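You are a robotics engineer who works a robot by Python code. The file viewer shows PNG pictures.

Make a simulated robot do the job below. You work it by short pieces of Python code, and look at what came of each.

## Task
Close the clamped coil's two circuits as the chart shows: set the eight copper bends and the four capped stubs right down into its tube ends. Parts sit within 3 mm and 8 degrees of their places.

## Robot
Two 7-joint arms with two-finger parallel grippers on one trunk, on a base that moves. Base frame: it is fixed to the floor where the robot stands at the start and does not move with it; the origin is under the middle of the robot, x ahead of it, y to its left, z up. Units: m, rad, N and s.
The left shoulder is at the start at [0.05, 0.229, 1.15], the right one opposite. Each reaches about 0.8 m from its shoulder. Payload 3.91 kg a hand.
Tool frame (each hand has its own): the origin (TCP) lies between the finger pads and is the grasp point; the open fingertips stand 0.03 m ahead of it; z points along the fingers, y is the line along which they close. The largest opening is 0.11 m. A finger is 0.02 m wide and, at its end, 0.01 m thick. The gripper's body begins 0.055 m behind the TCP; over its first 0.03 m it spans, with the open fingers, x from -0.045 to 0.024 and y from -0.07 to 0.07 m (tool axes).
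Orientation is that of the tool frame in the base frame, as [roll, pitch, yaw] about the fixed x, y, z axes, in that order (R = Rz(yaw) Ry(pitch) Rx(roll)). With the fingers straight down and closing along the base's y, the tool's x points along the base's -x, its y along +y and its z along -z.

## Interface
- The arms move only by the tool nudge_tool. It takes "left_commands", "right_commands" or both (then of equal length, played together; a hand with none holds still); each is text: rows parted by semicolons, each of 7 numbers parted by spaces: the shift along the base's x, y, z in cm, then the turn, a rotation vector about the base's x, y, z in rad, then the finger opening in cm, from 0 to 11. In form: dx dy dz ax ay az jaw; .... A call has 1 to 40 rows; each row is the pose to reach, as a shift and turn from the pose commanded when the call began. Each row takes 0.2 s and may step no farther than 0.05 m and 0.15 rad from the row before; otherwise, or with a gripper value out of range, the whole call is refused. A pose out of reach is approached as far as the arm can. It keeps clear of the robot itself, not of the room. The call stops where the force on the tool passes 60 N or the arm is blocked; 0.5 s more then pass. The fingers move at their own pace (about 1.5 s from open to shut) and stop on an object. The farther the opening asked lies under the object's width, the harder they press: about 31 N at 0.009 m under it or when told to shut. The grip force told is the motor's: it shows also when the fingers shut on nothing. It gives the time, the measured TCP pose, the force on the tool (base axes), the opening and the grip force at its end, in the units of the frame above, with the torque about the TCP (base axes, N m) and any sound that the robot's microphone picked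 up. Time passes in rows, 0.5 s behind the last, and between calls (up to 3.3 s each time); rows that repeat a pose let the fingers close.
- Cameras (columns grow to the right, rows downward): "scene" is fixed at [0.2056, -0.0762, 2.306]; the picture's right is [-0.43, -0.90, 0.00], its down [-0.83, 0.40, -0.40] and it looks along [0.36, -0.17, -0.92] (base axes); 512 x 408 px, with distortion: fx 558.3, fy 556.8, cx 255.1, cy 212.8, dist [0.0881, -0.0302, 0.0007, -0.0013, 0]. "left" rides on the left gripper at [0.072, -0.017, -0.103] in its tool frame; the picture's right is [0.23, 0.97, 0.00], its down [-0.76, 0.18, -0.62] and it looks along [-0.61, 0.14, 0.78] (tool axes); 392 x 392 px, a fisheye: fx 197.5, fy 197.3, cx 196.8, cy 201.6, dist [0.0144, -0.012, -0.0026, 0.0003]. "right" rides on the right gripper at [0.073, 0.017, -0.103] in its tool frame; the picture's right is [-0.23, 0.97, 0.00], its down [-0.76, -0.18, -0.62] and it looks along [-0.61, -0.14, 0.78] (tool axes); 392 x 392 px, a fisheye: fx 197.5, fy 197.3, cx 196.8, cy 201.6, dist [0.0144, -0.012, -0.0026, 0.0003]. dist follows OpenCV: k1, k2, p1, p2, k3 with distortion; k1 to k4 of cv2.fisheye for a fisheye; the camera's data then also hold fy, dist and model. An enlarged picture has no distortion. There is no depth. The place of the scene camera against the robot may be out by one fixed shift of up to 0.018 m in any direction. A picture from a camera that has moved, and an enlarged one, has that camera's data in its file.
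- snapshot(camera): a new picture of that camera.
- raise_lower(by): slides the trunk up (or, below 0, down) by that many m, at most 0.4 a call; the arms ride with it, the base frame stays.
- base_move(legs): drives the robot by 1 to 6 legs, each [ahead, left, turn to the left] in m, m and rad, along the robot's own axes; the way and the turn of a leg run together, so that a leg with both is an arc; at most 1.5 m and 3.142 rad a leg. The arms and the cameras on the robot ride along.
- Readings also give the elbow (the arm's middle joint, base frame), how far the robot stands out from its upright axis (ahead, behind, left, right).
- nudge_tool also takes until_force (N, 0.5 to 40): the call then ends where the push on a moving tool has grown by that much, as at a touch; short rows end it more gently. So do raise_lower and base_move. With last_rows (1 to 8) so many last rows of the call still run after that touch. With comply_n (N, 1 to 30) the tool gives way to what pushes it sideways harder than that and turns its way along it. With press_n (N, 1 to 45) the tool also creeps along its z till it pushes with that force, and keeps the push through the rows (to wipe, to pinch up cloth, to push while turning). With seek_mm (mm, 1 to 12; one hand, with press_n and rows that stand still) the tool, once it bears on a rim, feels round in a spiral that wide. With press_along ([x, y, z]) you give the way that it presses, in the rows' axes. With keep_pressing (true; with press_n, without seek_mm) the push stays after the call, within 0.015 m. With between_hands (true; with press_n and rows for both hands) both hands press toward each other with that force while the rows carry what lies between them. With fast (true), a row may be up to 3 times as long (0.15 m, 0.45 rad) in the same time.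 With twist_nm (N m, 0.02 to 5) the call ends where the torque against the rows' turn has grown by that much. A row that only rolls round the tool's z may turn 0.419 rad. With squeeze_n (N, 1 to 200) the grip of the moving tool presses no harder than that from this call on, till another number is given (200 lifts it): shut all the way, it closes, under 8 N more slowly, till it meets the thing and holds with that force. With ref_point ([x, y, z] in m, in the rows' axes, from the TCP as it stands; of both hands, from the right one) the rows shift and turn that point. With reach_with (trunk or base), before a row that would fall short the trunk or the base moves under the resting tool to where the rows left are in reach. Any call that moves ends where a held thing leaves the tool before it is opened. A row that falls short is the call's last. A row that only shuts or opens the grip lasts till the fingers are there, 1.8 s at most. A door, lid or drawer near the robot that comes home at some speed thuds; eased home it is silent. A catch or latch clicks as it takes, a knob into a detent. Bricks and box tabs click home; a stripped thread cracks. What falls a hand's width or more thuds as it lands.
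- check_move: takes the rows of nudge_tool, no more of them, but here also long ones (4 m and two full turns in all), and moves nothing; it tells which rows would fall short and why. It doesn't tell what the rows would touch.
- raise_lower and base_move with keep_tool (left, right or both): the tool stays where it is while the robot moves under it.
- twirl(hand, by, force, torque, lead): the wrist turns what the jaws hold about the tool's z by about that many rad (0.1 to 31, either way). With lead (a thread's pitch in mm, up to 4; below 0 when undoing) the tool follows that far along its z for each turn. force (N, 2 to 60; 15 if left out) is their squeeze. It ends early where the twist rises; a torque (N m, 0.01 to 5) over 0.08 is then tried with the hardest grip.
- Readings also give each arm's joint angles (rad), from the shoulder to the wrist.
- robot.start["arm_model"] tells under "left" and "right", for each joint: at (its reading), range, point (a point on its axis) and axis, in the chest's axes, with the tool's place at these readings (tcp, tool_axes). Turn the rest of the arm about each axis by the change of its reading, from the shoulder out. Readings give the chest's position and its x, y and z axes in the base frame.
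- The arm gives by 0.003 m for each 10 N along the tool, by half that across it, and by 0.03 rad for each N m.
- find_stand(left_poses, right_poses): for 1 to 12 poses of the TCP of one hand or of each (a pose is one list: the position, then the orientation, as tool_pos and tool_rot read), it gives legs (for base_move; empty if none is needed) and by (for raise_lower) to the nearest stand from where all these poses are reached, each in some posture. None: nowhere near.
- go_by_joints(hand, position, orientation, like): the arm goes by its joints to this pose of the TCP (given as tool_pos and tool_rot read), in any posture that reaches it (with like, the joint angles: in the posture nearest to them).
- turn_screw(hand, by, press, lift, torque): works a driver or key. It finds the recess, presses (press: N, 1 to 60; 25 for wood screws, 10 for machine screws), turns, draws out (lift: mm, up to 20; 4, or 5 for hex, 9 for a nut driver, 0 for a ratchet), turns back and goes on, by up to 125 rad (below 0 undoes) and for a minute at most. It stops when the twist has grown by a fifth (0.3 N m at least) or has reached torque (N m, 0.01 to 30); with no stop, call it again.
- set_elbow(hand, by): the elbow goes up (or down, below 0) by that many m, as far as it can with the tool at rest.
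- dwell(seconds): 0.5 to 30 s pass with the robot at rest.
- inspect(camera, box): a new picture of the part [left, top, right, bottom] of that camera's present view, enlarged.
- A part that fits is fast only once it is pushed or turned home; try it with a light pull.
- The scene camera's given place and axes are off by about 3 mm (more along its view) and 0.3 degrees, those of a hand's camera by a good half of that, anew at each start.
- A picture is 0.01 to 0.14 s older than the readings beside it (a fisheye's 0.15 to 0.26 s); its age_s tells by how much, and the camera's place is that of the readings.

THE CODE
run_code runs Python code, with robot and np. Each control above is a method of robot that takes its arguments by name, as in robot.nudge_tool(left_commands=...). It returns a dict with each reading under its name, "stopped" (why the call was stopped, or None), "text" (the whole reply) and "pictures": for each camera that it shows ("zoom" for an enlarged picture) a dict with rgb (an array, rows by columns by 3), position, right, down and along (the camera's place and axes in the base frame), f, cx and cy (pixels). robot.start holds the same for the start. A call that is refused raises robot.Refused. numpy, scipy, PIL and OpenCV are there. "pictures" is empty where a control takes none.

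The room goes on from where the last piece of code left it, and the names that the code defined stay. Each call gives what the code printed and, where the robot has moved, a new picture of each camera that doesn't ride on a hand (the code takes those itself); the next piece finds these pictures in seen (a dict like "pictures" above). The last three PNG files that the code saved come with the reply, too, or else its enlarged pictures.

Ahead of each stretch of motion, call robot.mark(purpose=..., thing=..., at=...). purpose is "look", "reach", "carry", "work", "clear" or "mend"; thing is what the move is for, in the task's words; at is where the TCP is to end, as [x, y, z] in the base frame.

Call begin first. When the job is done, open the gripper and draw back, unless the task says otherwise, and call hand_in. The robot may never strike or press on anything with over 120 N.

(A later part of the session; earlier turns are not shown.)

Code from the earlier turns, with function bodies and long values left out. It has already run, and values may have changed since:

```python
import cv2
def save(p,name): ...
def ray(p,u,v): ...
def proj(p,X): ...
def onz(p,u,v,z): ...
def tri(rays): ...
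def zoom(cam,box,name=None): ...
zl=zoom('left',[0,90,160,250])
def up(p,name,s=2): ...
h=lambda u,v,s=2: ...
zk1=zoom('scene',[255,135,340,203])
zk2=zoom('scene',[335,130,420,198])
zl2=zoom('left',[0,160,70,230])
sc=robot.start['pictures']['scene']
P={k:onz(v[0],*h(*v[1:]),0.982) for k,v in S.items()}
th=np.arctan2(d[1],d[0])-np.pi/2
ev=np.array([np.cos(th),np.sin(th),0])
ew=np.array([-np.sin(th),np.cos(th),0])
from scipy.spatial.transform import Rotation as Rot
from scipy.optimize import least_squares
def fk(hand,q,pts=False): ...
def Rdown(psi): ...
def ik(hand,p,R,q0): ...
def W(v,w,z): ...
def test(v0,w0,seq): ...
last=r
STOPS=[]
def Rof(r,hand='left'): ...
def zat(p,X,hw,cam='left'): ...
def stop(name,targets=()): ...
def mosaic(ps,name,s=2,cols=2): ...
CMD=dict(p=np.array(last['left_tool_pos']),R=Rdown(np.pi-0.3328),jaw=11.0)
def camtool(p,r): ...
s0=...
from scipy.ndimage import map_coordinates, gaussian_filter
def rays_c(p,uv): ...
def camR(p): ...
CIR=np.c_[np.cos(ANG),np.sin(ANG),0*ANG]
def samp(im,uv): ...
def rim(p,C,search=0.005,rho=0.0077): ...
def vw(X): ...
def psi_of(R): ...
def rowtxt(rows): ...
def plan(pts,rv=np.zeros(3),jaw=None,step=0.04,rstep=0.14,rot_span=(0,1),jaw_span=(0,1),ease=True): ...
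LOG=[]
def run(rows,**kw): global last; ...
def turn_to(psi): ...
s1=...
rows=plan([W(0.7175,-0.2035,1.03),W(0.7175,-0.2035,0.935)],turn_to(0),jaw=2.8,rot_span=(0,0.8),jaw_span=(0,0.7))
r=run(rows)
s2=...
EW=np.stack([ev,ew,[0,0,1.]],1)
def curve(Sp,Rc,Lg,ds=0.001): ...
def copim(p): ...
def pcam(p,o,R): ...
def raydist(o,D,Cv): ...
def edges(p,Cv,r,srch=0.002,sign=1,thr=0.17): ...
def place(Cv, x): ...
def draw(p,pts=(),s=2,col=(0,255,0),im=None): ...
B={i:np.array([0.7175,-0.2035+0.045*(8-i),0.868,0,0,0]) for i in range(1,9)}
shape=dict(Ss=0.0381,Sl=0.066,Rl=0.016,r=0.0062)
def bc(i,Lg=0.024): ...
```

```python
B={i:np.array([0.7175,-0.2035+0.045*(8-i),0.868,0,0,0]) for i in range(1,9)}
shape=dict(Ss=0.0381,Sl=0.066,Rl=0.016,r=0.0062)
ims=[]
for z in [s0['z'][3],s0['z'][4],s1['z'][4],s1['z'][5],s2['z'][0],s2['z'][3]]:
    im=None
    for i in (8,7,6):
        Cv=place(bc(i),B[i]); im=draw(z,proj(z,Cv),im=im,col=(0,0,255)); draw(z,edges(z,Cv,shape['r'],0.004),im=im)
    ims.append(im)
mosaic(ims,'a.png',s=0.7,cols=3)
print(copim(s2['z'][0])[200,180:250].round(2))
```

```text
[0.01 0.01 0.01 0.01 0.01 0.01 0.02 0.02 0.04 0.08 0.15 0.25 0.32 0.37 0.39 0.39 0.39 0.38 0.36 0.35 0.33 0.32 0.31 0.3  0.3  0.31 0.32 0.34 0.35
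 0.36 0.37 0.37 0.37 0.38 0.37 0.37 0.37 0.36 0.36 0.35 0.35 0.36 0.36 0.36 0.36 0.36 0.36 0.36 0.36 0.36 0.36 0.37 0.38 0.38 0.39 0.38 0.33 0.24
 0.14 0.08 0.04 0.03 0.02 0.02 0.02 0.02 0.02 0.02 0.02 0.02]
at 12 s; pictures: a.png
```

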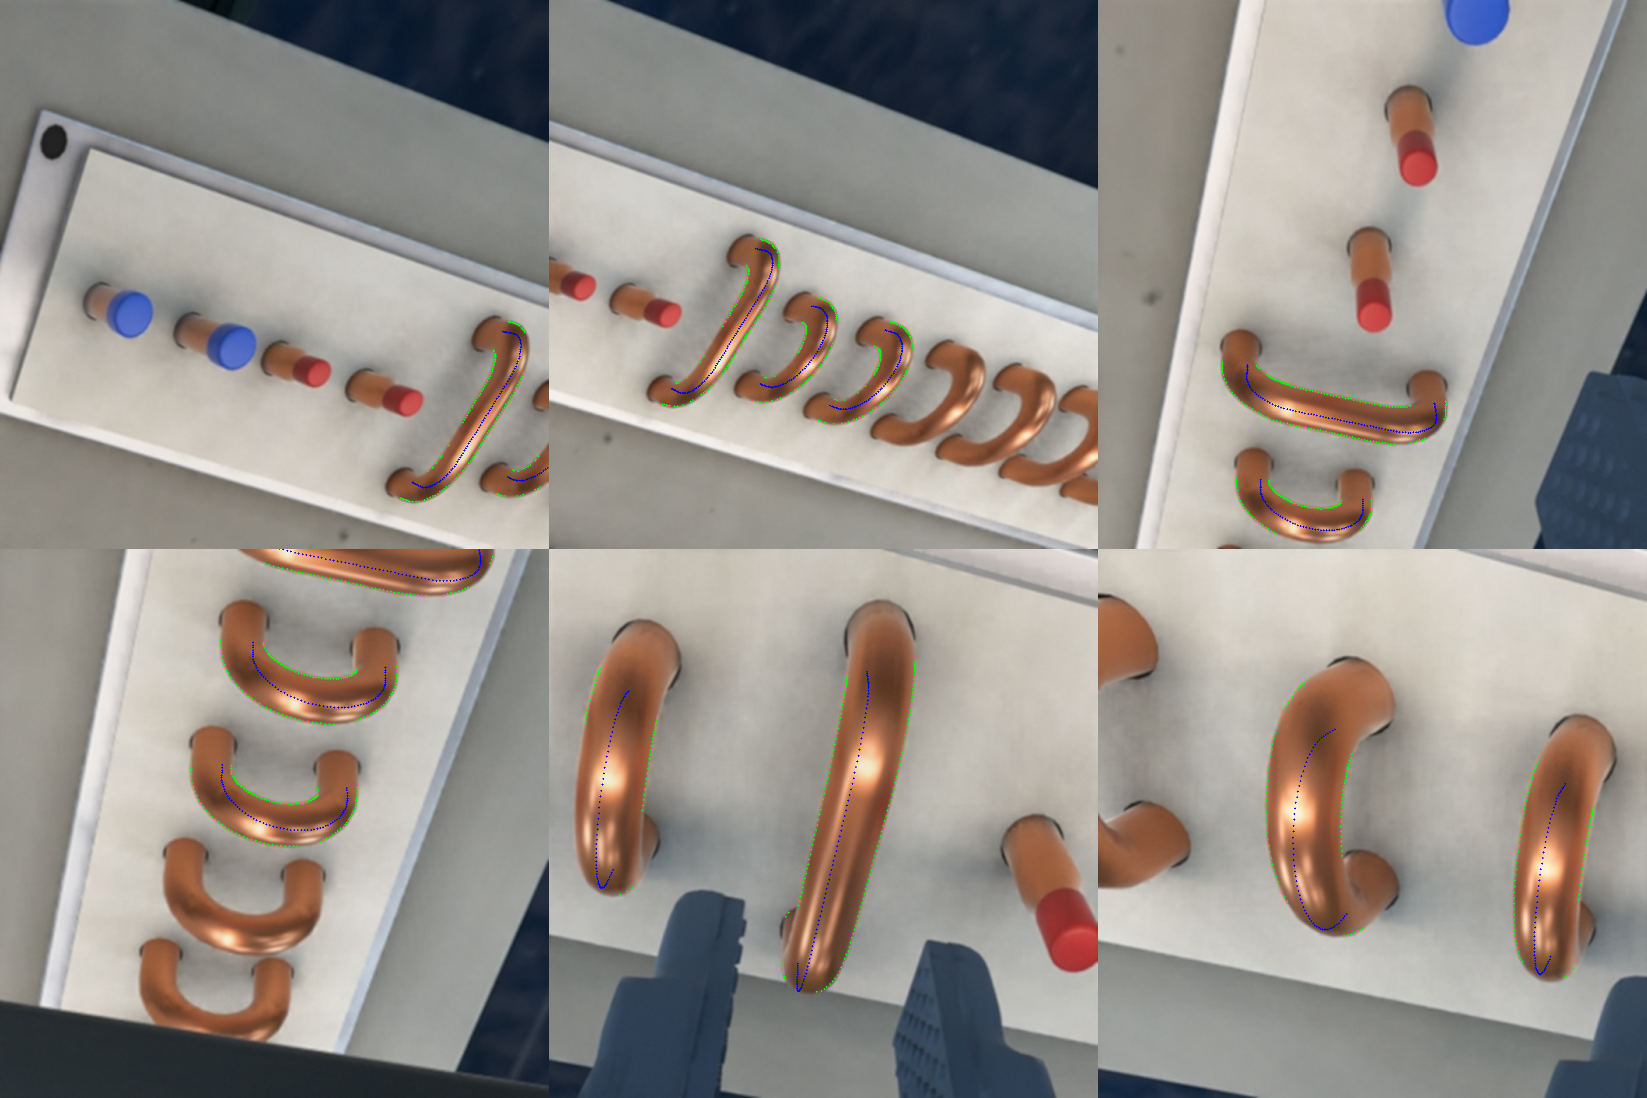

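```python
sA=dict(name='start',r=robot.start,cmd=None,full=robot.start['pictures']['left'],z=[zl2])
if STOPS[0]['name']!='start': STOPS.insert(0,sA)
def mount0():
    ct=[camtool(s['full'],s['r']) for s in STOPS]
    return np.mean([c[0] for c in ct],0),Rot.from_matrix([c[1] for c in ct]).mean().as_matrix()
M0t,M0R=mount0(); Mt,MR=M0t.copy(),M0R.copy()
def meas_tool(s):
    R1=Rof(s['r']); R2=camR(s['full'])@M0R.T; R=Rot.from_matrix([R1,R2]).mean().as_matrix()
    return (np.array(s['r']['left_tool_pos'])+s['full']['position']-R2@M0t)/2,R
def init(s):
    if 'T' not in s: s['T'],s['R']=meas_tool(s)
def cam_of(s,z): return pcam(z,s['T']+s['R']@Mt,s['R']@MR)
coil=np.array([0.9035,-0.298,0.983,0,0.0381])  # F6 v,w,z,yaw,pitch
def hole(k,c=None):
    c=coil if c is None else c
    i=int(k[1:]); b=k[0]=='B'; a=np.array([b*np.sqrt(3)/2,-(i-6+0.5*b)])*c[4]
    cs,sn=np.cos(c[3]),np.sin(c[3]); return W(c[0]+cs*a[0]-sn*a[1],c[1]+sn*a[0]+cs*a[1],c[2])
def cpt(Sp,Rc,u):
    """point and tangent; |u|: 0..1 straight top, 1..2 arc, >2 leg (cm)"""
    sg=np.where(u<0,-1,1); u=np.abs(u); a=np.clip(u-1,0,1)*np.pi/2
    x=(Sp/2-Rc)*np.clip(u,0,1)+Rc*np.sin(a); z=-Rc+Rc*np.cos(a)-np.clip(u-2,0,None)*0.01
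    return np.c_[sg*x,0*x,z],np.c_[sg*np.cos(a),0*a,-np.sin(a)]
UG=np.linspace(-5.5,5.5,881)
def assoc(z,e,Sp,Rc,x):
    C=place(cpt(Sp,Rc,UG)[0],x)-z['position']; dc=rays_c(z,e); D=dc@camR(z).T
    d2=(C*C).sum(1)[None]-(D@C.T)**2; return dc,UG[d2.argmin(1)]
def tubres(o,R,dc,u,Sp,Rc,x,r):
    C,T=cpt(Sp,Rc,u); Rm=EW@Rot.from_rotvec(x[3:6]).as_matrix(); C=C@Rm.T+EW@x[:3]; N=np.cross(T@Rm.T,dc@R.T); N/=np.linalg.norm(N,axis=1)[:,None]
    return np.abs(((C-o)*N).sum(1))-r
def SR(i,sh=None):
    sh=sh or shape
    return (sh['Sl'],sh['Rl']) if i==8 else (sh['Ss'],sh['Ss']/2)
FILLED=set()
def obs_rims(s,srch):
    s['rims']=[]
    for z in s['z']:
        zc=cam_of(s,z)
        for k in P:
            if k in s.get('filled',()): continue
            m=rim(zc,hole(k),srch)
            if m and m['n']>=40 and m['score']>50: s['rims'].append((k,rays_c(z,[m['uv']])[0]))
def obs_bends(s,srch,Lg=0.028):
    s['ed']=[]
    for z in s['z']:
        copim(z); zc=cam_of(s,z)
        if z['f']<300: continue
        for i in s.get('intray',range(1,9)):
            e=edges(zc,place(curve(*SR(i),Lg,0.0015),B[i]),shape['r'],srch)
            if len(e)>15: s['ed'].append((i,)+assoc(zc,e,*SR(i),B[i]))
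def BA(stops,verbose=True):
    global Mt,MR,coil
    ids=sorted({o[0] for s in stops for o in s['ed']}); n0=15; nb=6*len(ids)
    def unpack(x):
        x=x*1e-3
        mt=Mt+x[:3]; mr=Rot.from_rotvec(x[3:6]).as_matrix()@MR; c=coil+x[6:11]
        sh=dict(Ss=shape['Ss']+x[11],Sl=shape['Sl']+x[12],Rl=shape['Rl']+x[13],r=shape['r']+x[14])
        b={i:B[i]+x[n0+6*k:n0+6*k+6] for k,i in enumerate(ids)}
        T=[(s['T']+x[n0+nb+6*k:n0+nb+6*k+3],Rot.from_rotvec(x[n0+nb+6*k+3:n0+nb+6*k+6]).as_matrix()@s['R']) for k,s in enumerate(stops)]
        return mt,mr,c,sh,b,T
    ms=[meas_tool(s) for s in stops]
    def f(x,parts=False):
        mt,mr,c,sh,b,T=unpack(x); pri=[(mt-M0t)/0.002,Rot.from_matrix(mr@M0R.T).as_rotvec()/0.004]; rr=[np.zeros(0)];re=[np.zeros(0)]
        for i in ids: pri.append(b[i][3:]/0.03)
        for s,(t,R),(tm,Rm) in zip(stops,T,ms):
            pri+= [(t-tm)/0.0005,Rot.from_matrix(R@Rm.T).as_rotvec()/0.0008]
            o=t+R@mt; Rc=R@mr
            if s['rims']:
                Q=(np.array([hole(k,c) for k,_ in s['rims']])-o)@Rc; D=np.array([d for _,d in s['rims']])
                rr.append(np.cross(Q,D).ravel()/0.00008)
            for i,dc,u in s['ed']: re.append(tubres(o,Rc,dc,u,*SR(i,sh),b[i],sh['r'])/0.00015)
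        rr=np.concatenate(rr);re=np.concatenate(re)
        if parts: return rr,re
        rob=lambda a:np.sign(a)*np.sqrt(np.log1p(a*a))
        return np.r_[np.concatenate(pri),rob(rr/2)*2,rob(re)*0.5]
    so=least_squares(f,np.zeros(n0+nb+6*len(stops)),method='lm',diff_step=None,max_nfev=1500)
    Mt,MR,coil_,sh,b,T=unpack(so.x); coil=coil_; shape.update(sh); B.update(b)
    for s,(t,R) in zip(stops,T): s['T'],s['R']=t,R
    if verbose:
        sd=np.sqrt(np.diag(np.linalg.inv(so.jac.T@so.jac+1e-9*np.eye(len(so.x))))); rr,re=f(0*so.x,True)
        print('mount',Mt,sd[:3],Rot.from_matrix(MR@M0R.T).as_rotvec(),sd[3:6]); print('coil',coil,'pitch %.5f'%coil[4],sd[6:11]); print({k:round(v,5) for k,v in shape.items()},'rms',rr.std()*.08,len(rr)//3,np.median(abs(re))*.15,len(re))
        for s,(tm,Rm) in zip(stops,ms): print(s['name'],vw(s['T']),(vw(s['T']-tm)*1000).round(2),'psi %.2f'%psi_of(s['R']),vw(s['R'][:,2])[:2],'T-cmd',(vw(s['T']-s['cmd'][0])*1000).round(2) if s['cmd'] else '')
import time
for i in B: B[i][0]=0.719; B[i][2]=0.870
shape['Rl']=0.019
for srch in (0.004,0.002,0.001):
    t0=time.time()
    for s in STOPS: init(s); obs_rims(s,srch+0.001); obs_bends(s,srch)
    BA(STOPS,srch<0.0015); print(time.time()-t0)
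for i in B: print(i,B[i])
```

```text
14.029357671737671
13.572874546051025
mount [ 0.0707 -0.0153 -0.1027] [0.3667 0.374  1.9999] [ 0.0034  0.0022 -0.0026] [0.6363 0.7442 1.203 ]
coil [ 0.9037 -0.2984  0.9839  0.0012  0.0378] pitch 0.03784 [0.5344 0.5258 2.1273 1.2859 0.0996]
{'Ss': np.float64(0.03801), 'Sl': np.float64(0.06576), 'Rl': np.float64(0.01987), 'r': np.float64(0.00592)} rms 0.043824525189667965 24 0.10812046886202882 1968
start [0.396  0.1249 1.2018] [-0.01  0.32 -0.2 ] psi -159.83 [-0.0002  0.0013] T-cmd 
stand [ 0.7858 -0.4737  1.2018] [ 0.03  0.27 -0.35] psi -178.98 [-0.0001  0.0003] T-cmd [-0.23  0.13 -0.52]
mid [ 0.7608 -0.3357  1.1147] [ 0.53 -0.56 -0.15] psi -89.85 [0.0006 0.0005] T-cmd [ 0.82 -0.73 -0.31]
pre8 [ 0.7182 -0.2029  0.9352] [-0.55 -0.03  0.71] psi -0.18 [-0.0032 -0.001 ] T-cmd [0.66 0.62 0.23]
12.014965534210205
1 [0.721  0.1246 0.8559 0.0015 0.0028 0.0015]
2 [0.7212 0.0767 0.8574 0.0016 0.0074 0.0048]
3 [ 0.721   0.0179  0.8687 -0.0145 -0.0012 -0.0148]
4 [ 0.7211 -0.0268  0.8688 -0.0165 -0.0017 -0.0075]
5 [ 0.7212 -0.0714  0.8686 -0.0168  0.0023 -0.0057]
6 [ 0.7207 -0.1159  0.8681 -0.0169 -0.014  -0.0002]
7 [ 0.7212 -0.1608  0.8681 -0.0076  0.0077 -0.0037]
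8 [ 0.7211 -0.2058  0.8685  0.0068  0.007   0.0013]
at 12 s; pictures: none, as the robot has not moved
```

```python
def toolpts(s,z,Xt): return proj(cam_of(s,z),s['T']+np.asarray(Xt)@s['R'].T)
def fingers(wd):
    o=[]
    for sg in (1,-1):
        o+=[[x,sg*wd/2,0.03] for x in np.linspace(-.01,.01,21)]+[[x,sg*wd/2,zz] for x in(-.01,.01) for zz in np.linspace(0,.03,16)]+[[.01,sg*(wd/2+y),.03] for y in np.linspace(0,.01,11)]
    return np.array(o)
zf=zat(s2['full'],s2['T']+s2['R']@[0,0,0.02],40)
mosaic([draw(zf,toolpts(s2,zf,fingers(0.0274))),draw(s0['z'][1],toolpts(s0,s0['z'][1],fingers(0.11)))],'a.png',s=1)
for s in STOPS:
    o=s['T']+s['R']@Mt
    for k,d in s['rims']:
        d=s['R']@MR@d; print(s['name'],k,(vw(o+d*(coil[2]-o[2])/d[2]-hole(k))*1000).round(2))
```

```text
stand F9 [0.01 0.08 0.  ]
stand F10 [ 0.04 -0.01  0.  ]
stand B8 [0.04 0.07 0.  ]
stand B9 [ 0.07 -0.03 -0.  ]
stand B10 [ 0.08 -0.11  0.  ]
stand F7 [-0.02  0.02 -0.  ]
stand F8 [-0.    0.02  0.  ]
stand B6 [-0.12 -0.04  0.  ]
stand B7 [-0.1  -0.03  0.  ]
mid F8 [ 0.07 -0.07  0.  ]
mid F9 [ 0.03 -0.    0.  ]
mid F10 [ 0.04 -0.08  0.  ]
mid B10 [-0.06 -0.07  0.  ]
mid B5 [-0.05  0.    0.  ]
mid F6 [0.02 0.09 0.  ]
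mid F7 [-0.02  0.07  0.  ]
mid F8 [-0.01  0.06  0.  ]
mid B6 [-0.06  0.05  0.  ]
mid B7 [-0.06  0.05  0.  ]
mid F3 [ 0.13 -0.07  0.  ]
mid F4 [ 0.03 -0.01  0.  ]
mid F5 [0.02 0.03 0.  ]
mid B3 [-0.04 -0.1   0.  ]
mid B4 [-0.04 -0.04  0.  ]
at 12 s; pictures: a.png
```

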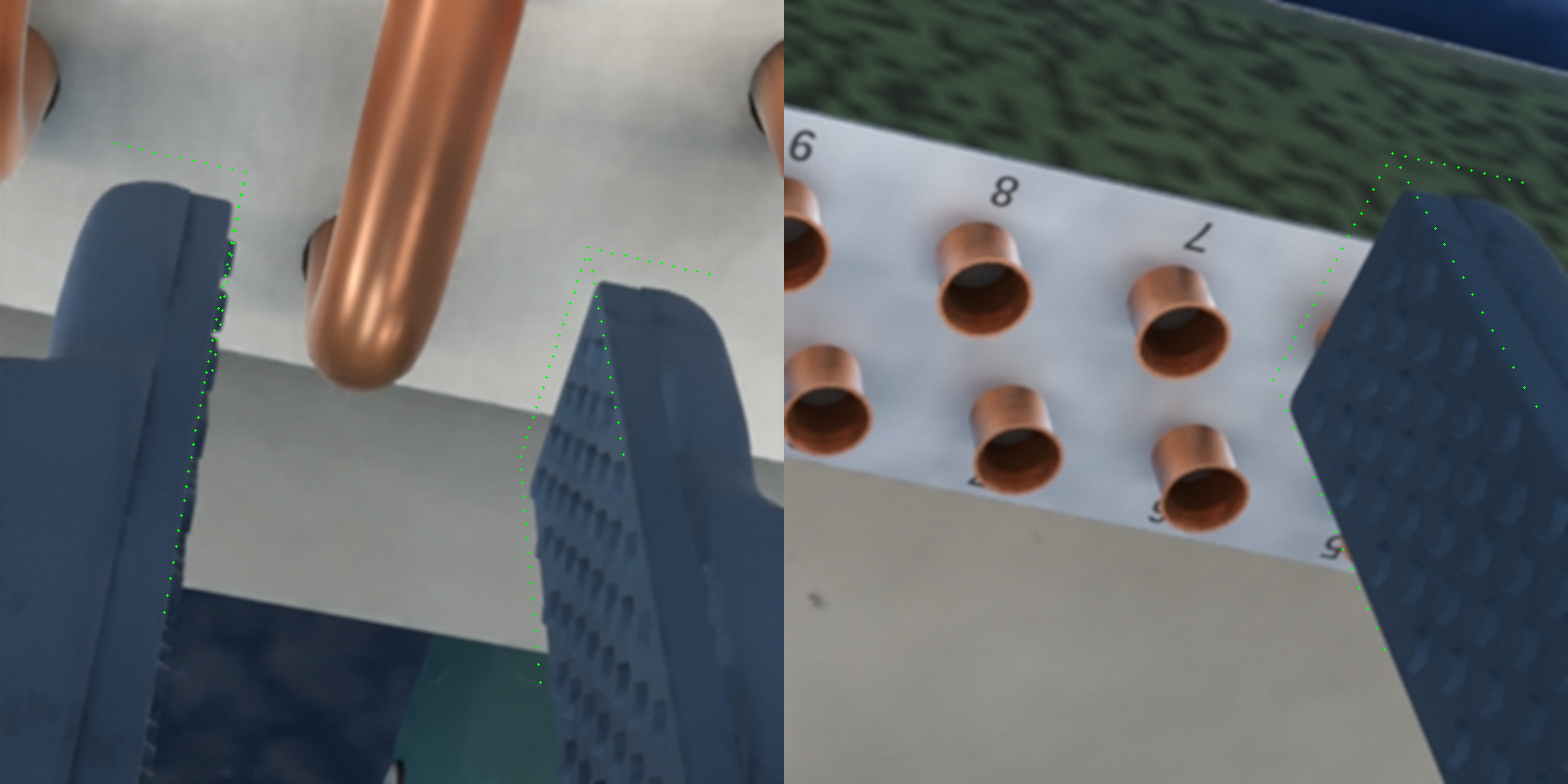

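```python
FC=[(zf,h(231,203),1,-1,0.0274),(zf,h(600,282),1,1,0.0274),(zf,h(531,492),-1,1,0.0274),(s0['z'][1],h(1407-784,191),1,1,0.11),(s0['z'][1],h(1291-784,405),-1,1,0.11),
(s1['z'][4],h(1043-549,920-549,1.4),1,1,0.0638),(s1['z'][4],h(987-549,1050-549,1.4),-1,1,0.0638),(zl,h(540,569),1,-1,0.11)]
def ff(x):
    return np.concatenate([np.cross(np.array([a*x[3]/1000,b*(wd/2+x[4]/1000),0.03])-(Mt+x[:3]/1000),MR@rays_c(z,[uv])[0]) for z,uv,a,b,wd in FC])*1000
so=least_squares(ff,[0,0,0,10,0]); print(Mt+so.x[:3]/1000,so.x,so.fun.round(2)); print(M0t)
Mf=Mt+so.x[:3]/1000
```

```text
[ 0.0721 -0.0157 -0.1005] [ 1.359  -0.354   2.1737  9.719   0.984 ] [-0.03 -0.1  -0.01  0.04  0.    0.02 -0.06 -0.68  0.12  0.09  0.07  0.    0.15  0.37 -0.11 -0.1   0.12 -0.09 -0.02  0.28 -0.11  0.04 -0.11 -0.01]
[ 0.0728 -0.0164 -0.1027]
at 12 s; pictures: none, as the robot has not moved
```

```python
MP=np.array([0.0721,-0.0157,-0.1020]); MPs=np.array([0.0006,0.00015,0.0002])
def BA(stops,verbose=True):
    global Mt,MR,coil
    ids=sorted({o[0] for s in stops for o in s['ed']}); n0=15; nb=6*len(ids)
    def unpack(x):
        x=x*1e-3
        mt=Mt+x[:3]; mr=Rot.from_rotvec(x[3:6]).as_matrix()@MR; c=coil+x[6:11]
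        sh=dict(Ss=shape['Ss']+x[11],Sl=shape['Sl']+x[12],Rl=shape['Rl']+x[13],r=shape['r']+x[14])
        b={i:B[i]+x[n0+6*k:n0+6*k+6] for k,i in enumerate(ids)}
        T=[(s['T']+x[n0+nb+6*k:n0+nb+6*k+3],Rot.from_rotvec(x[n0+nb+6*k+3:n0+nb+6*k+6]).as_matrix()@s['R']) for k,s in enumerate(stops)]
        return mt,mr,c,sh,b,T
    ms=[meas_tool(s) for s in stops]
    def f(x,parts=False):
        mt,mr,c,sh,b,T=unpack(x); pri=[(mt-MP)/MPs,Rot.from_matrix(mr@M0R.T).as_rotvec()/0.004,[(c[4]-0.038)/0.00003,(sh['Ss']-0.038)/0.0001,(sh['Sl']-0.0658)/0.0001,(sh['Rl']-0.019)/0.002,(sh['r']-0.006)/0.0003]]; rr=[np.zeros(0)];re=[np.zeros(0)]
        for i in ids: pri.append(b[i][3:]/0.03)
        for s,(t,R),(tm,Rm) in zip(stops,T,ms):
            pri+= [(t-tm)/0.0005,Rot.from_matrix(R@Rm.T).as_rotvec()/0.0008]
            o=t+R@mt; Rc=R@mr
            if s['rims']:
                Q=(np.array([hole(k,c) for k,_ in s['rims']])-o)@Rc; D=np.array([d for _,d in s['rims']])
                rr.append(np.cross(Q,D).ravel()/0.00008)
            for i,dc,u in s['ed']: re.append(tubres(o,Rc,dc,u,*SR(i,sh),b[i],sh['r'])/0.00015)
        rr=np.concatenate(rr);re=np.concatenate(re)
        if parts: return rr,re
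        rob=lambda a:np.sign(a)*np.sqrt(np.log1p(a*a))
        return np.r_[np.concatenate(pri),rob(rr/2)*2,rob(re)*0.4]
    so=least_squares(f,np.zeros(n0+nb+6*len(stops)),method='lm',max_nfev=1500,ftol=1e-4,xtol=1e-4)
    Mt,MR,coil_,sh,b,T=unpack(so.x); coil=coil_; shape.update(sh); B.update(b)
    for s,(t,R) in zip(stops,T): s['T'],s['R']=t,R
    if verbose:
        sd=np.sqrt(np.diag(np.linalg.inv(so.jac.T@so.jac+1e-9*np.eye(len(so.x))))); rr,re=f(0*so.x,True)
        print('mount',Mt,sd[:3],Rot.from_matrix(MR@M0R.T).as_rotvec(),sd[3:6]); print('coil',coil,'pitch %.5f'%coil[4],sd[6:11]); print({k:round(float(v),5) for k,v in shape.items()},'rms',rr.std()*.08,len(rr)//3,np.median(abs(re))*.15,len(re))
        for s,(tm,Rm) in zip(stops,ms): print(s['name'],vw(s['T']),(vw(s['T']-tm)*1000).round(2),'psi %.2f'%psi_of(s['R']),vw(s['R'][:,2])[:2],'T-cmd',(vw(s['T']-s['cmd'][0])*1000).round(2) if s['cmd'] else '')
for i in (1,2): B[i]=B[3].copy(); B[i][1]+=0.045*(3-i)
for srch in (0.0015,0.001):
    for s in STOPS: obs_rims(s,srch+0.001); obs_bends(s,srch)
    BA(STOPS,srch<0.0012)
for i in B: print(i,B[i])
```

```text
mount [ 0.0711 -0.0157 -0.102 ] [0.3165 0.139  0.2   ] [ 0.0029  0.0018 -0.0028] [0.6197 0.7204 1.1188]
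coil [ 0.9044 -0.298   0.9822  0.0013  0.038 ] pitch 0.03799 [0.3146 0.4194 0.4473 1.2239 0.0287]
{'Ss': 0.03803, 'Sl': 0.0658, 'Rl': 0.01978, 'r': 0.00593} rms 0.04053852701178955 24 0.10558166572462864 1951
start [0.396  0.125  1.2018] [ 0.01  0.45 -0.24] psi -159.82 [-0.0002  0.0014] T-cmd 
stand [ 0.7859 -0.4739  1.2019] [ 0.22  0.06 -0.24] psi -178.99 [-0.0001  0.0004] T-cmd [-0.04 -0.08 -0.41]
mid [ 0.7608 -0.3355  1.1147] [ 0.47 -0.37 -0.19] psi -89.85 [0.0008 0.0003] T-cmd [ 0.75 -0.54 -0.34]
pre8 [ 0.718  -0.203   0.9352] [-0.7  -0.14  0.67] psi -0.18 [-0.0032 -0.0011] T-cmd [0.52 0.5  0.19]
1 [ 0.721   0.1269  0.8539 -0.0016  0.0058  0.0049]
2 [0.7211 0.077  0.8567 0.0031 0.004  0.003 ]
3 [ 0.7209  0.0183  0.8677 -0.0124 -0.0039 -0.0147]
4 [ 0.721  -0.0263  0.8676 -0.0142 -0.0032 -0.0042]
5 [ 0.7211 -0.0711  0.8677 -0.0154  0.0001 -0.005 ]
6 [ 0.7208 -0.1157  0.8672 -0.0116 -0.0084 -0.0001]
7 [ 0.7211 -0.1606  0.8671 -0.0085  0.0066 -0.0028]
8 [ 0.7211 -0.2057  0.8676  0.0065  0.0063  0.0013]
at 12 s; pictures: none, as the robot has not moved
```

```python
GZ=0.018
def hold(row,jaw=None,n=1):
    r=np.array(row,float)
    if jaw is not None: r[6]=jaw
    return [r.copy() for _ in range(n)]
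tg=W(*B[8][:3])+[0,0,GZ]-(s2['T']-s2['cmd'][0])
rows=plan([tg+[0,0,0.02],tg],np.array([0,0,np.radians(0.2)]),step=0.018)
rows+=hold(rows[-1],0.0)
r=run(rows)
s3=stop('grip8',[(W(0.725,-0.2057,0.86),68),(W(0.721,-0.14,0.86),55),(W(0.721,-0.07,0.86),33)]); s3['intray']=range(3,8)
up(s3['full'],'l.png'); mosaic(s3['z'],'a.png',s=1.4,cols=3)
```

```text
t 13.8 stop: None | tcp [ 0.7201 -0.2054  0.8839] cmd [ 0.7206 -0.2062  0.8854] psi 0.17/0.20 zax [ 0.     -0.0006] F [ 0.2 -0.2  0.2] T [0.02 0.02 0.01] jaw 0.0111 30.8
at 14 s; pictures: scene, l.png, a.png
```

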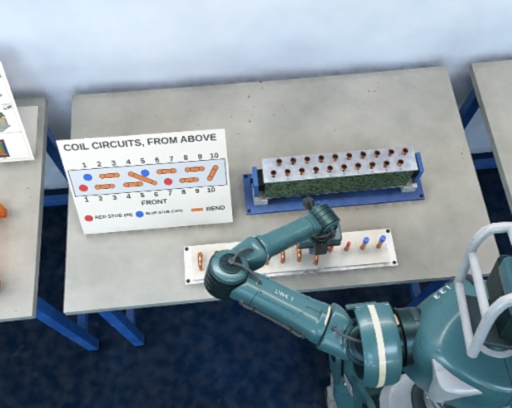

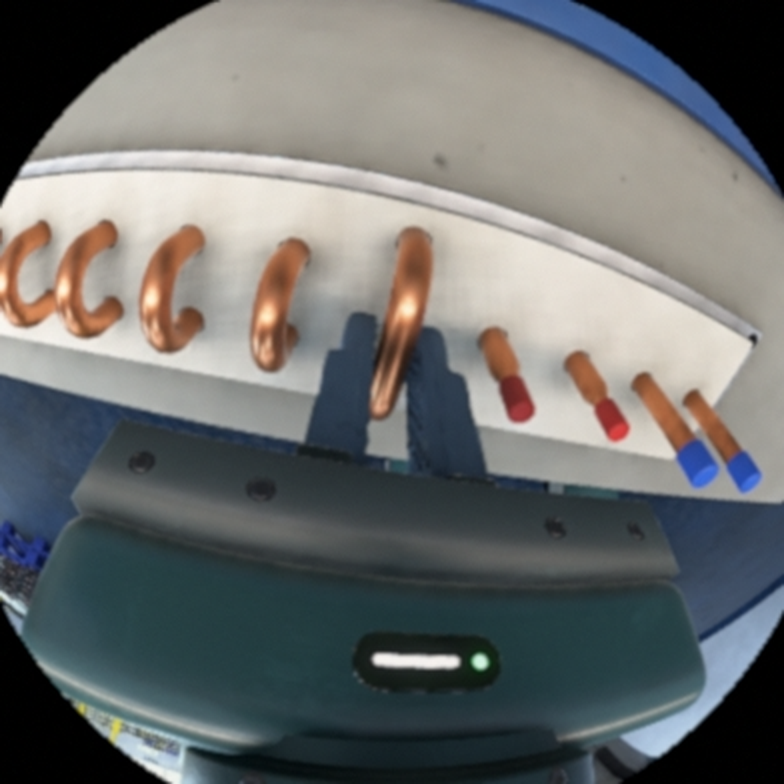

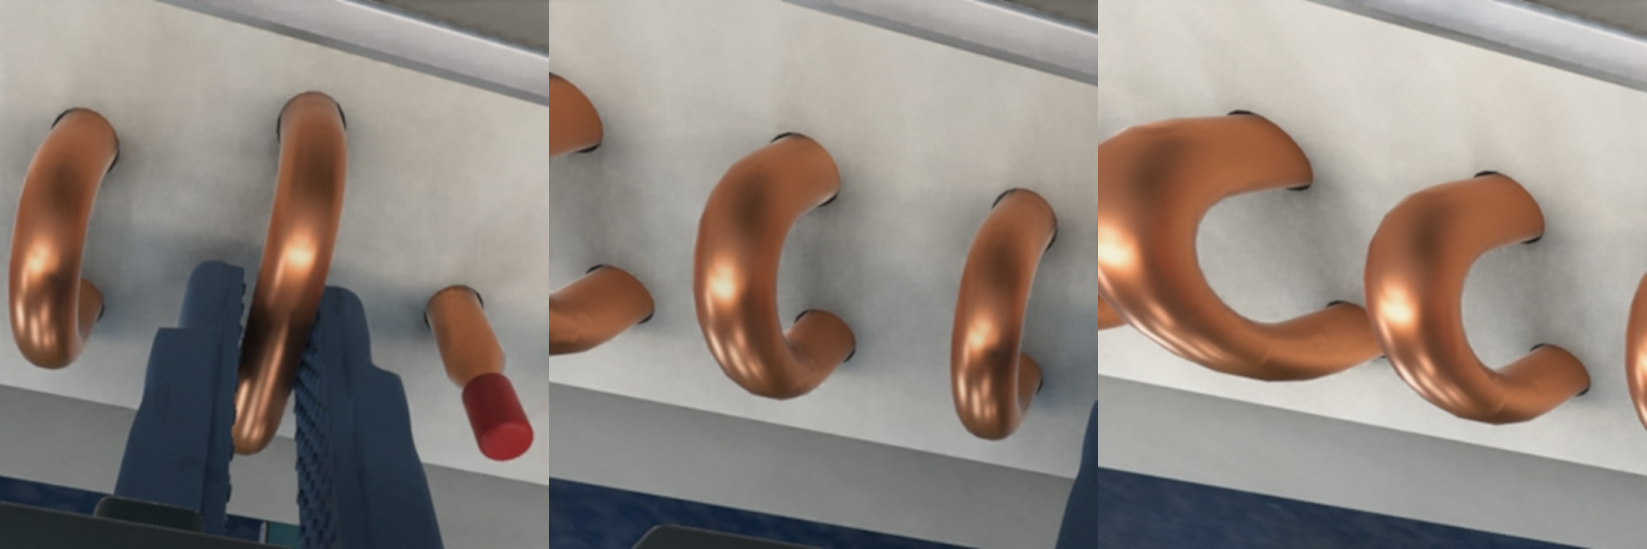

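```python
FL=np.diag([1.,-1,-1])
def fit_stop(s,srch=0.002):
    init(s); tm,Rm=meas_tool(s)
    for sr in (srch,0.0008):
        if vw(s['T'])[0]>0.8: obs_rims(s,sr+0.001); s['ed']=[]
        else: obs_bends(s,sr); s['rims']=[]
        def f(x):
            t=s['T']+x[:3]*1e-3; R=Rot.from_rotvec(x[3:]*1e-3).as_matrix()@s['R']; o=t+R@Mt; Rc=R@MR
            out=[(t-tm)/0.0006,Rot.from_matrix(R@Rm.T).as_rotvec()/0.001]; rob=lambda a:np.sign(a)*np.sqrt(np.log1p(a*a))
            if s['rims']: out.append(2*rob(np.cross((np.array([hole(k) for k,_ in s['rims']])-o)@Rc,np.array([d for _,d in s['rims']])).ravel()/0.00016))
            for i,dc,u in s['ed']: out.append(0.4*rob(tubres(o,Rc,dc,u,*SR(i),B[i],shape['r'])/0.00015))
            return np.concatenate(out)
        x=least_squares(f,np.zeros(6),method='lm').x*1e-3; s['T']=s['T']+x[:3]; s['R']=Rot.from_rotvec(x[3:]).as_matrix()@s['R']
    print(s['name'],'T',vw(s['T']),'-meas',(vw(s['T']-tm)*1000).round(2),'-cmd',(vw(s['T']-s['cmd'][0])*1000).round(2),'psi %.2f'%psi_of(s['R']),'zax',vw(s['R'][:,2])[:2],'rims',len(s['rims']),'bends',len(s['ed']))
def held2world(s,Hd):
    return np.r_[vw(s['T']+s['R']@FL@Hd[:3]),Rot.from_matrix(EW.T@s['R']@FL@Rot.from_rotvec(Hd[3:]).as_matrix()).as_rotvec()]
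def world2held(s,x):
    return np.r_[FL@s['R'].T@(EW@x[:3]-s['T']),Rot.from_matrix(FL@s['R'].T@EW@Rot.from_rotvec(x[3:]).as_matrix()).as_rotvec()]
def fit_held(s,i,H0,sig=(0.001,0.001,0.0004,0.02,0.02,0.02),Lg=0.026,zi=0):
    z=s['z'][zi]; copim(z); zc=cam_of(s,z); Hd=H0.copy()
    for sr in (0.002,0.001,0.0007):
        x=held2world(s,Hd); e=edges(zc,place(curve(*SR(i),Lg,0.0007),x),shape['r'],sr); dc,u=assoc(zc,e,*SR(i),x)
        def f(d):
            Hn=Hd+d*1e-3; a=tubres(zc['position'],camR(zc),dc,u,*SR(i),held2world(s,Hn),shape['r'])/0.00015
            return np.r_[(Hn-H0)/np.array(sig),0.5*np.sign(a)*np.sqrt(np.log1p(a*a))]
        so=least_squares(f,np.zeros(6),method='lm'); Hd=Hd+so.x*1e-3
    a=tubres(zc['position'],camR(zc),dc,u,*SR(i),held2world(s,Hd),shape['r'])
    print('held',(Hd*1000).round(2),'sd',np.sqrt(np.diag(np.linalg.inv(so.jac.T@so.jac))).round(2),'n',len(e),'med %.3f'%(np.median(abs(a))*1000))
    s['he']=e; s['H']=Hd
    return Hd
fit_stop(s3); H0=world2held(s3,B[8]); print((H0*1000).round(2)); H=fit_held(s3,8,H0)
def plan(pts,rv=np.zeros(3),jaw=None,step=0.04,rstep=0.14,rot_span=(0,1),jaw_span=(0,1),ease=True,lead=None):
    from scipy.special import comb
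    st=CMD['p']+(0 if lead is None else np.asarray(lead))
    C=np.array([st]+list(pts)); n=len(C)-1; t=np.linspace(0,1,801)
    X=sum(comb(n,i)*(t**i*(1-t)**(n-i))[:,None]*C[i] for i in range(n+1))
    if lead is not None: X=np.r_[np.linspace(CMD['p'],st,50)[:-1],X]
    sl=np.r_[0,np.cumsum(np.linalg.norm(np.diff(X,axis=0),axis=1))]; fr=sl/sl[-1] if sl[-1]>1e-6 else t
    a=np.clip((fr-rot_span[0])/(rot_span[1]-rot_span[0]),0,1); j=np.clip((fr-jaw_span[0])/(jaw_span[1]-jaw_span[0]),0,1)
    jaw=CMD['jaw'] if jaw is None else jaw
    cost=np.r_[0,np.cumsum(np.maximum(np.diff(sl)/step,np.diff(a)*np.linalg.norm(rv)/rstep)+1e-9)]
    N=max(1,int(np.ceil(cost[-1]+(1 if ease else 0)-1e-3))); wgt=np.ones(N)
    if ease and N>2: wgt[0]=wgt[-1]=0.5
    c=np.cumsum(wgt)/wgt.sum()*cost[-1]
    return [np.r_[[(np.interp(ci,cost,X[:,k])-CMD['p'][k])*100 for k in range(3)],np.interp(ci,cost,a)*np.asarray(rv),CMD['jaw']+(jaw-CMD['jaw'])*np.interp(ci,cost,j)] for ci in c]
def carry_rows(goal,psi,extra=0.0):
    a=vw(CMD['p']); g=vw(goal)
    return plan([W(a[0],a[1],g[2]+extra),W(a[0]+0.03,a[1]+0.3*(g[1]-a[1]),g[2]+0.05+extra),W(g[0],g[1],g[2]+0.075+extra),goal],turn_to(psi),lead=[0,0,0.03],rot_span=(0.2,0.92))
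def show(rows):
    for r_ in rows: print(vw(CMD['p']+r_[:3]/100),'%.0f'%(psi_of(CMD['R'])+np.degrees(r_[5])),round(r_[6],2))
goal=(hole('B4')+hole('F6'))/2+[0,0,0.069]
rows=carry_rows(goal,60+np.degrees(coil[3])); show(rows); print(robot.check_move(left_commands=rowtxt(rows))['text'])
```

```text
grip8 T [ 0.7206 -0.2052  0.8836] -meas [ 0.95  0.71 -0.95] -cmd [ 0.08  1.07 -1.8 ] psi 0.19 zax [-0.0009 -0.001 ] rims 0 bends 6
[  0.45  -0.55 -16.01   7.46   5.41  -2.1 ]
held [  0.7   -0.55 -15.53   3.58  -9.96  -0.71] sd [ 0.48  0.08  0.34  7.85 17.33  3.57] n 152 med 0.122
[ 0.7206 -0.2062  0.9038] 0 0.0
[ 0.721  -0.2065  0.9406] 0 0.0
[ 0.7242 -0.2081  0.9759] 3 0.0
[ 0.7317 -0.2113  1.0086] 11 0.0
[ 0.746  -0.2168  1.0386] 18 0.0
[ 0.7677 -0.2244  1.0632] 26 0.0
[ 0.7952 -0.2334  1.0806] 33 0.0
[ 0.8259 -0.2428  1.0909] 40 0.0
[ 0.8581 -0.2522  1.0942] 48 0.0
[ 0.8901 -0.2612  1.0891] 55 0.0
[ 0.9165 -0.2684  1.0689] 60 0.0
[ 0.9208 -0.2695  1.0512] 60 0.0
every row is in reach
at 14 s; pictures: scene
```

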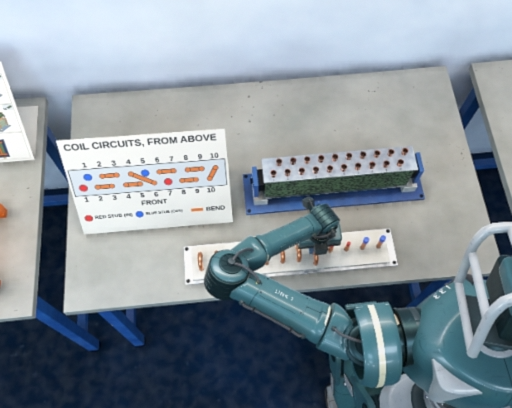

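```python
robot.mark(purpose='carry',thing='the long copper bend, to back 4 and front 6',at=[float(x) for x in goal-[0,0,0.027]])
rows=[np.array([0,0,0.6,0,0,0,0.])]+rows+hold(rows[-1])
r=run(rows)
def near_targets(ks,hw=40): return [(np.mean([hole(k) for k in kk.split()],0),hw) for kk in ks]
def tp(X): return CMD['p']+CMD['R']@np.array(X)
s4=stop('hov8',[(tp([0.012,0,0.035]),62)]+near_targets(['B4 B5','F4 F5','B2 F3','B6 F7 B7','F8 B8 F9','B1 F1']))
up(s4['full'],'l.png'); mosaic(s4['z'][:6],'a.png',s=1.4,cols=3)
```

```text
t 16.9 stop: None | tcp [ 0.9214 -0.2709  1.0503] cmd [ 0.9208 -0.2695  1.0512] psi 59.98/60.08 zax [-0.002  -0.0046] F [0.6 1.1 0.2] T [-0.01 -0.04 -0.03] jaw 0.011 31.0
at 17 s; pictures: scene, l.png, a.png
```

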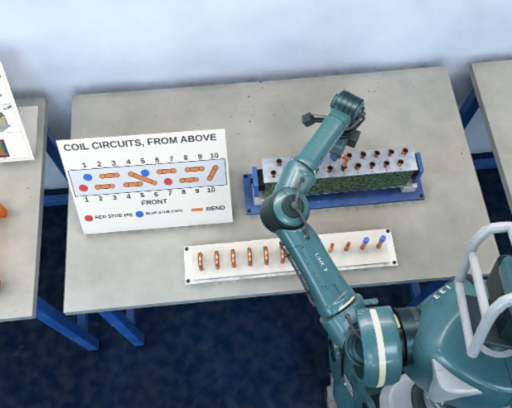

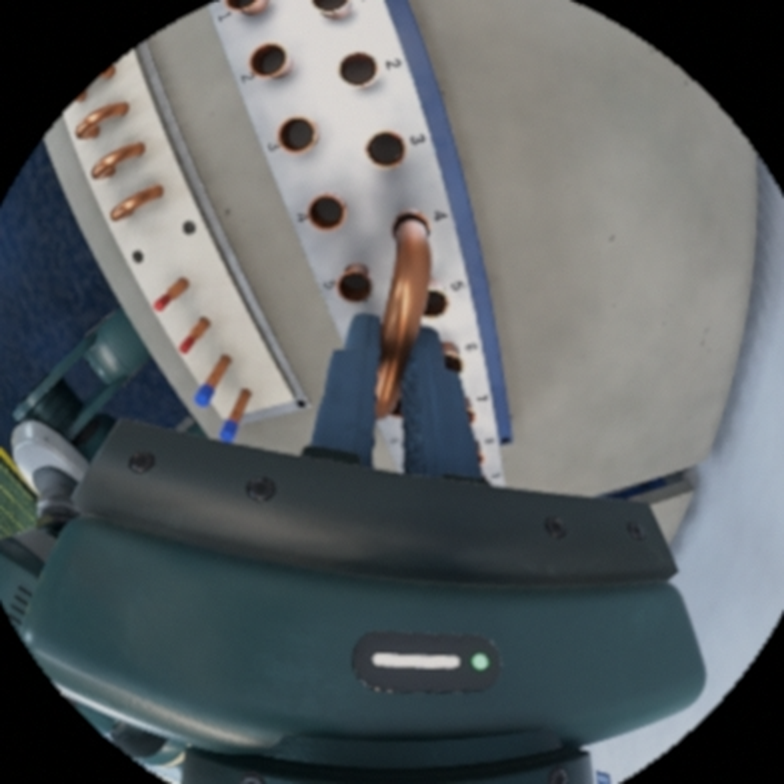

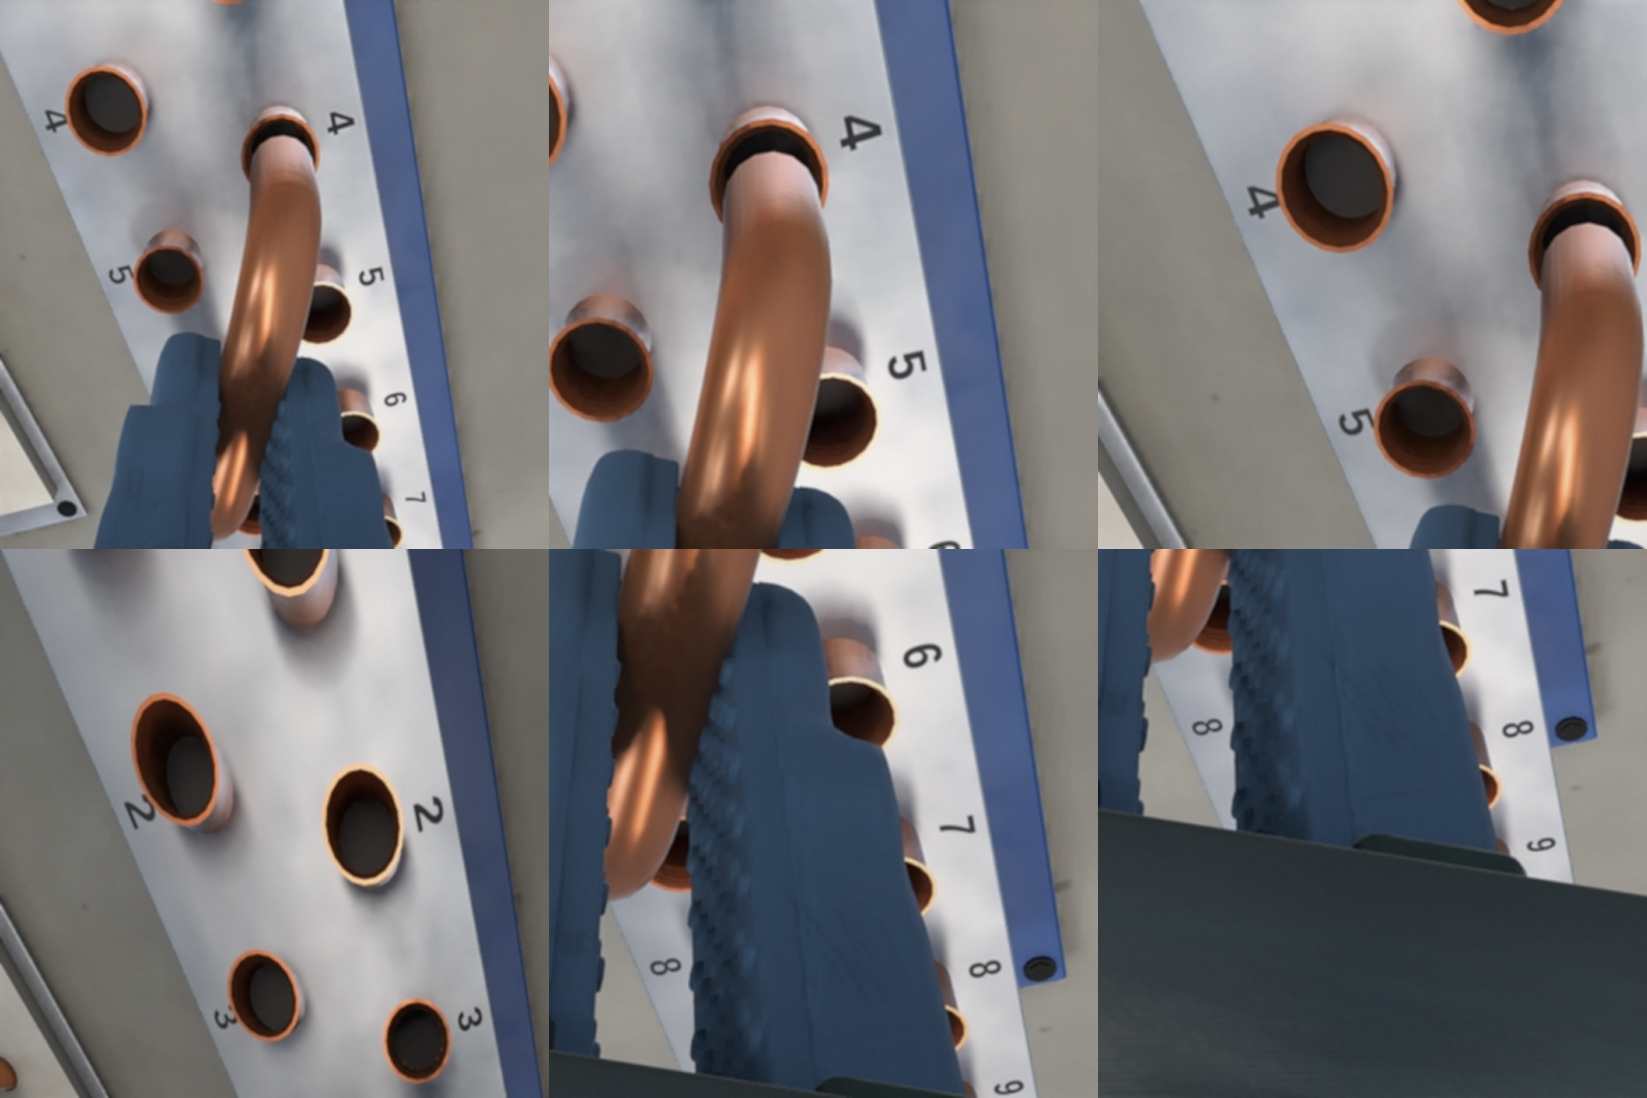

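```python
s4['z']=s4['z'][:4]+[zat(s4['full'],X,33) for X,_ in near_targets(['B3 F3','F2 B2'])]+[zat(s4['full'],W(0.721,-0.12,0.86),40),zat(s4['full'],W(0.721,-0.28,0.86),45)]
s4['filled']=['B4','F6']; s4['intray']=range(3,8)
fit_stop(s4); obs_bends(s4,0.0015)
BA(STOPS); print([k for k,_ in s4['rims']])
H0=world2held(s3,B[8]); print((H0*1000).round(2)); H3=fit_held(s3,8,H0); H4=fit_held(s4,8,H0)
# scene camera refined on the coil's mouths and the tray bends
so_=[(k,rays_c(z,[m['uv']])[0]) for z in (zk1,zk2) for k in P for m in [rim(z,P[k],0.002)] if m]
So,SRm=sc['position'].copy(),camR(sc)
def f(x):
    o=So+x[:3]*1e-3; R=Rot.from_rotvec(x[3:]*1e-3).as_matrix()@SRm
    return np.r_[x[:3]/10,x[3:]/5,np.cross((np.array([hole(k) for k,_ in so_])-o)@R,np.array([d for _,d in so_])).ravel()/0.0001]
so=least_squares(f,np.zeros(6),method='lm'); print(so.x,so.fun[6:].std()); So=So+so.x[:3]*1e-3; SRm=Rot.from_rotvec(so.x[3:]*1e-3).as_matrix()@SRm
def szoom(X,hw=42):
    u,v=proj(pcam(sc,So,SRm),X)[0]; return pcam(zoom('scene',[int(u-hw),int(v-hw*.8),int(u+hw),int(v+hw*.8)]),So,SRm)
def outline(p,Cv,r,ends=True):
    T=np.gradient(Cv,axis=0); N=np.cross(T,Cv-p['position']); N/=np.linalg.norm(N,axis=1)[:,None]
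    return proj(p,np.r_[Cv+r*N,Cv-r*N,Cv[0]+CIR[::2]*r,Cv[-1]+CIR[::2]*r])
zs=szoom(hole('F6')+[0,0,0.01]); Cv=place(curve(*SR(8),0.038,0.002),held2world(s4,H4))
mosaic([draw(zs,outline(zs,Cv,0.006),s=4)[400:1184,600:1384],draw(s4['z'][0],outline(cam_of(s4,s4['z'][0]),Cv,0.006))],'a.png',s=1)
print((vw(Cv[0]-hole('B4'))*1000).round(2),(vw(Cv[-1]-hole('F6'))*1000).round(2))
```

```text
hov8 T [ 0.9204 -0.2686  1.0552] -meas [0.76 2.28 3.9 ] -cmd [-0.4   0.87  3.96] psi 60.08 zax [-0.0017 -0.0042] rims 13 bends 0
mount [ 0.0716 -0.0157 -0.102 ] [0.2609 0.1336 0.2   ] [ 0.0021  0.0022 -0.0011] [0.5835 0.677  1.0244]
coil [ 0.9041 -0.2988  0.9811 -0.0008  0.038 ] pitch 0.03799 [0.2502 0.2867 0.3818 1.0824 0.0272]
{'Ss': 0.03802, 'Sl': 0.06578, 'Rl': 0.01976, 'r': 0.00595} rms 0.03853658439135867 37 0.09890301778834894 2325
start [0.3963 0.125  1.202 ] [ 0.35  0.5  -0.02] psi -159.80 [0.0003 0.0013] T-cmd 
stand [ 0.7859 -0.4744  1.201 ] [ 0.18 -0.46 -1.14] psi -179.01 [-0.0004 -0.0002] T-cmd [-0.08 -0.6  -1.31]
mid [ 0.7605 -0.3355  1.1138] [ 0.27 -0.34 -1.  ] psi -89.87 [0.     0.0007] T-cmd [ 0.55 -0.51 -1.16]
pre8 [ 0.7173 -0.2036  0.935 ] [-1.37 -0.77  0.45] psi -0.17 [-0.0033 -0.0013] T-cmd [-0.15 -0.12 -0.03]
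grip8 [ 0.72   -0.2059  0.8834] [ 0.29  0.02 -1.16] psi 0.21 [-0.0009 -0.0012] T-cmd [-0.58  0.38 -2.  ]
hov8 [ 0.9199 -0.2699  1.0541] [0.28 1.04 2.86] psi 60.06 [-0.0018 -0.0046] T-cmd [-0.88 -0.37  2.93]
['F4', 'F5', 'F4', 'F5', 'F2', 'F3', 'B2', 'B3', 'F3', 'B3', 'F2', 'B2', 'F1']
[  0.93  -0.51 -16.14   6.68   7.14  -4.49]
held [  1.12  -0.54 -15.65   5.34  -8.8   -4.14] sd [ 0.47  0.08  0.33  7.84 17.22  3.56] n 152 med 0.121
held [  1.34   0.11 -15.84  -1.04  -1.2   -1.99] sd [ 0.48  0.09  0.38  8.57 17.7   4.02] n 138 med 0.075
[ 7.9327  2.7457 -1.8014  0.8065  1.7793 -1.0208] 0.25301567580823975
[-0.12  1.42 19.02] [-0.12  1.44 19.26]
at 17 s; pictures: a.png
```

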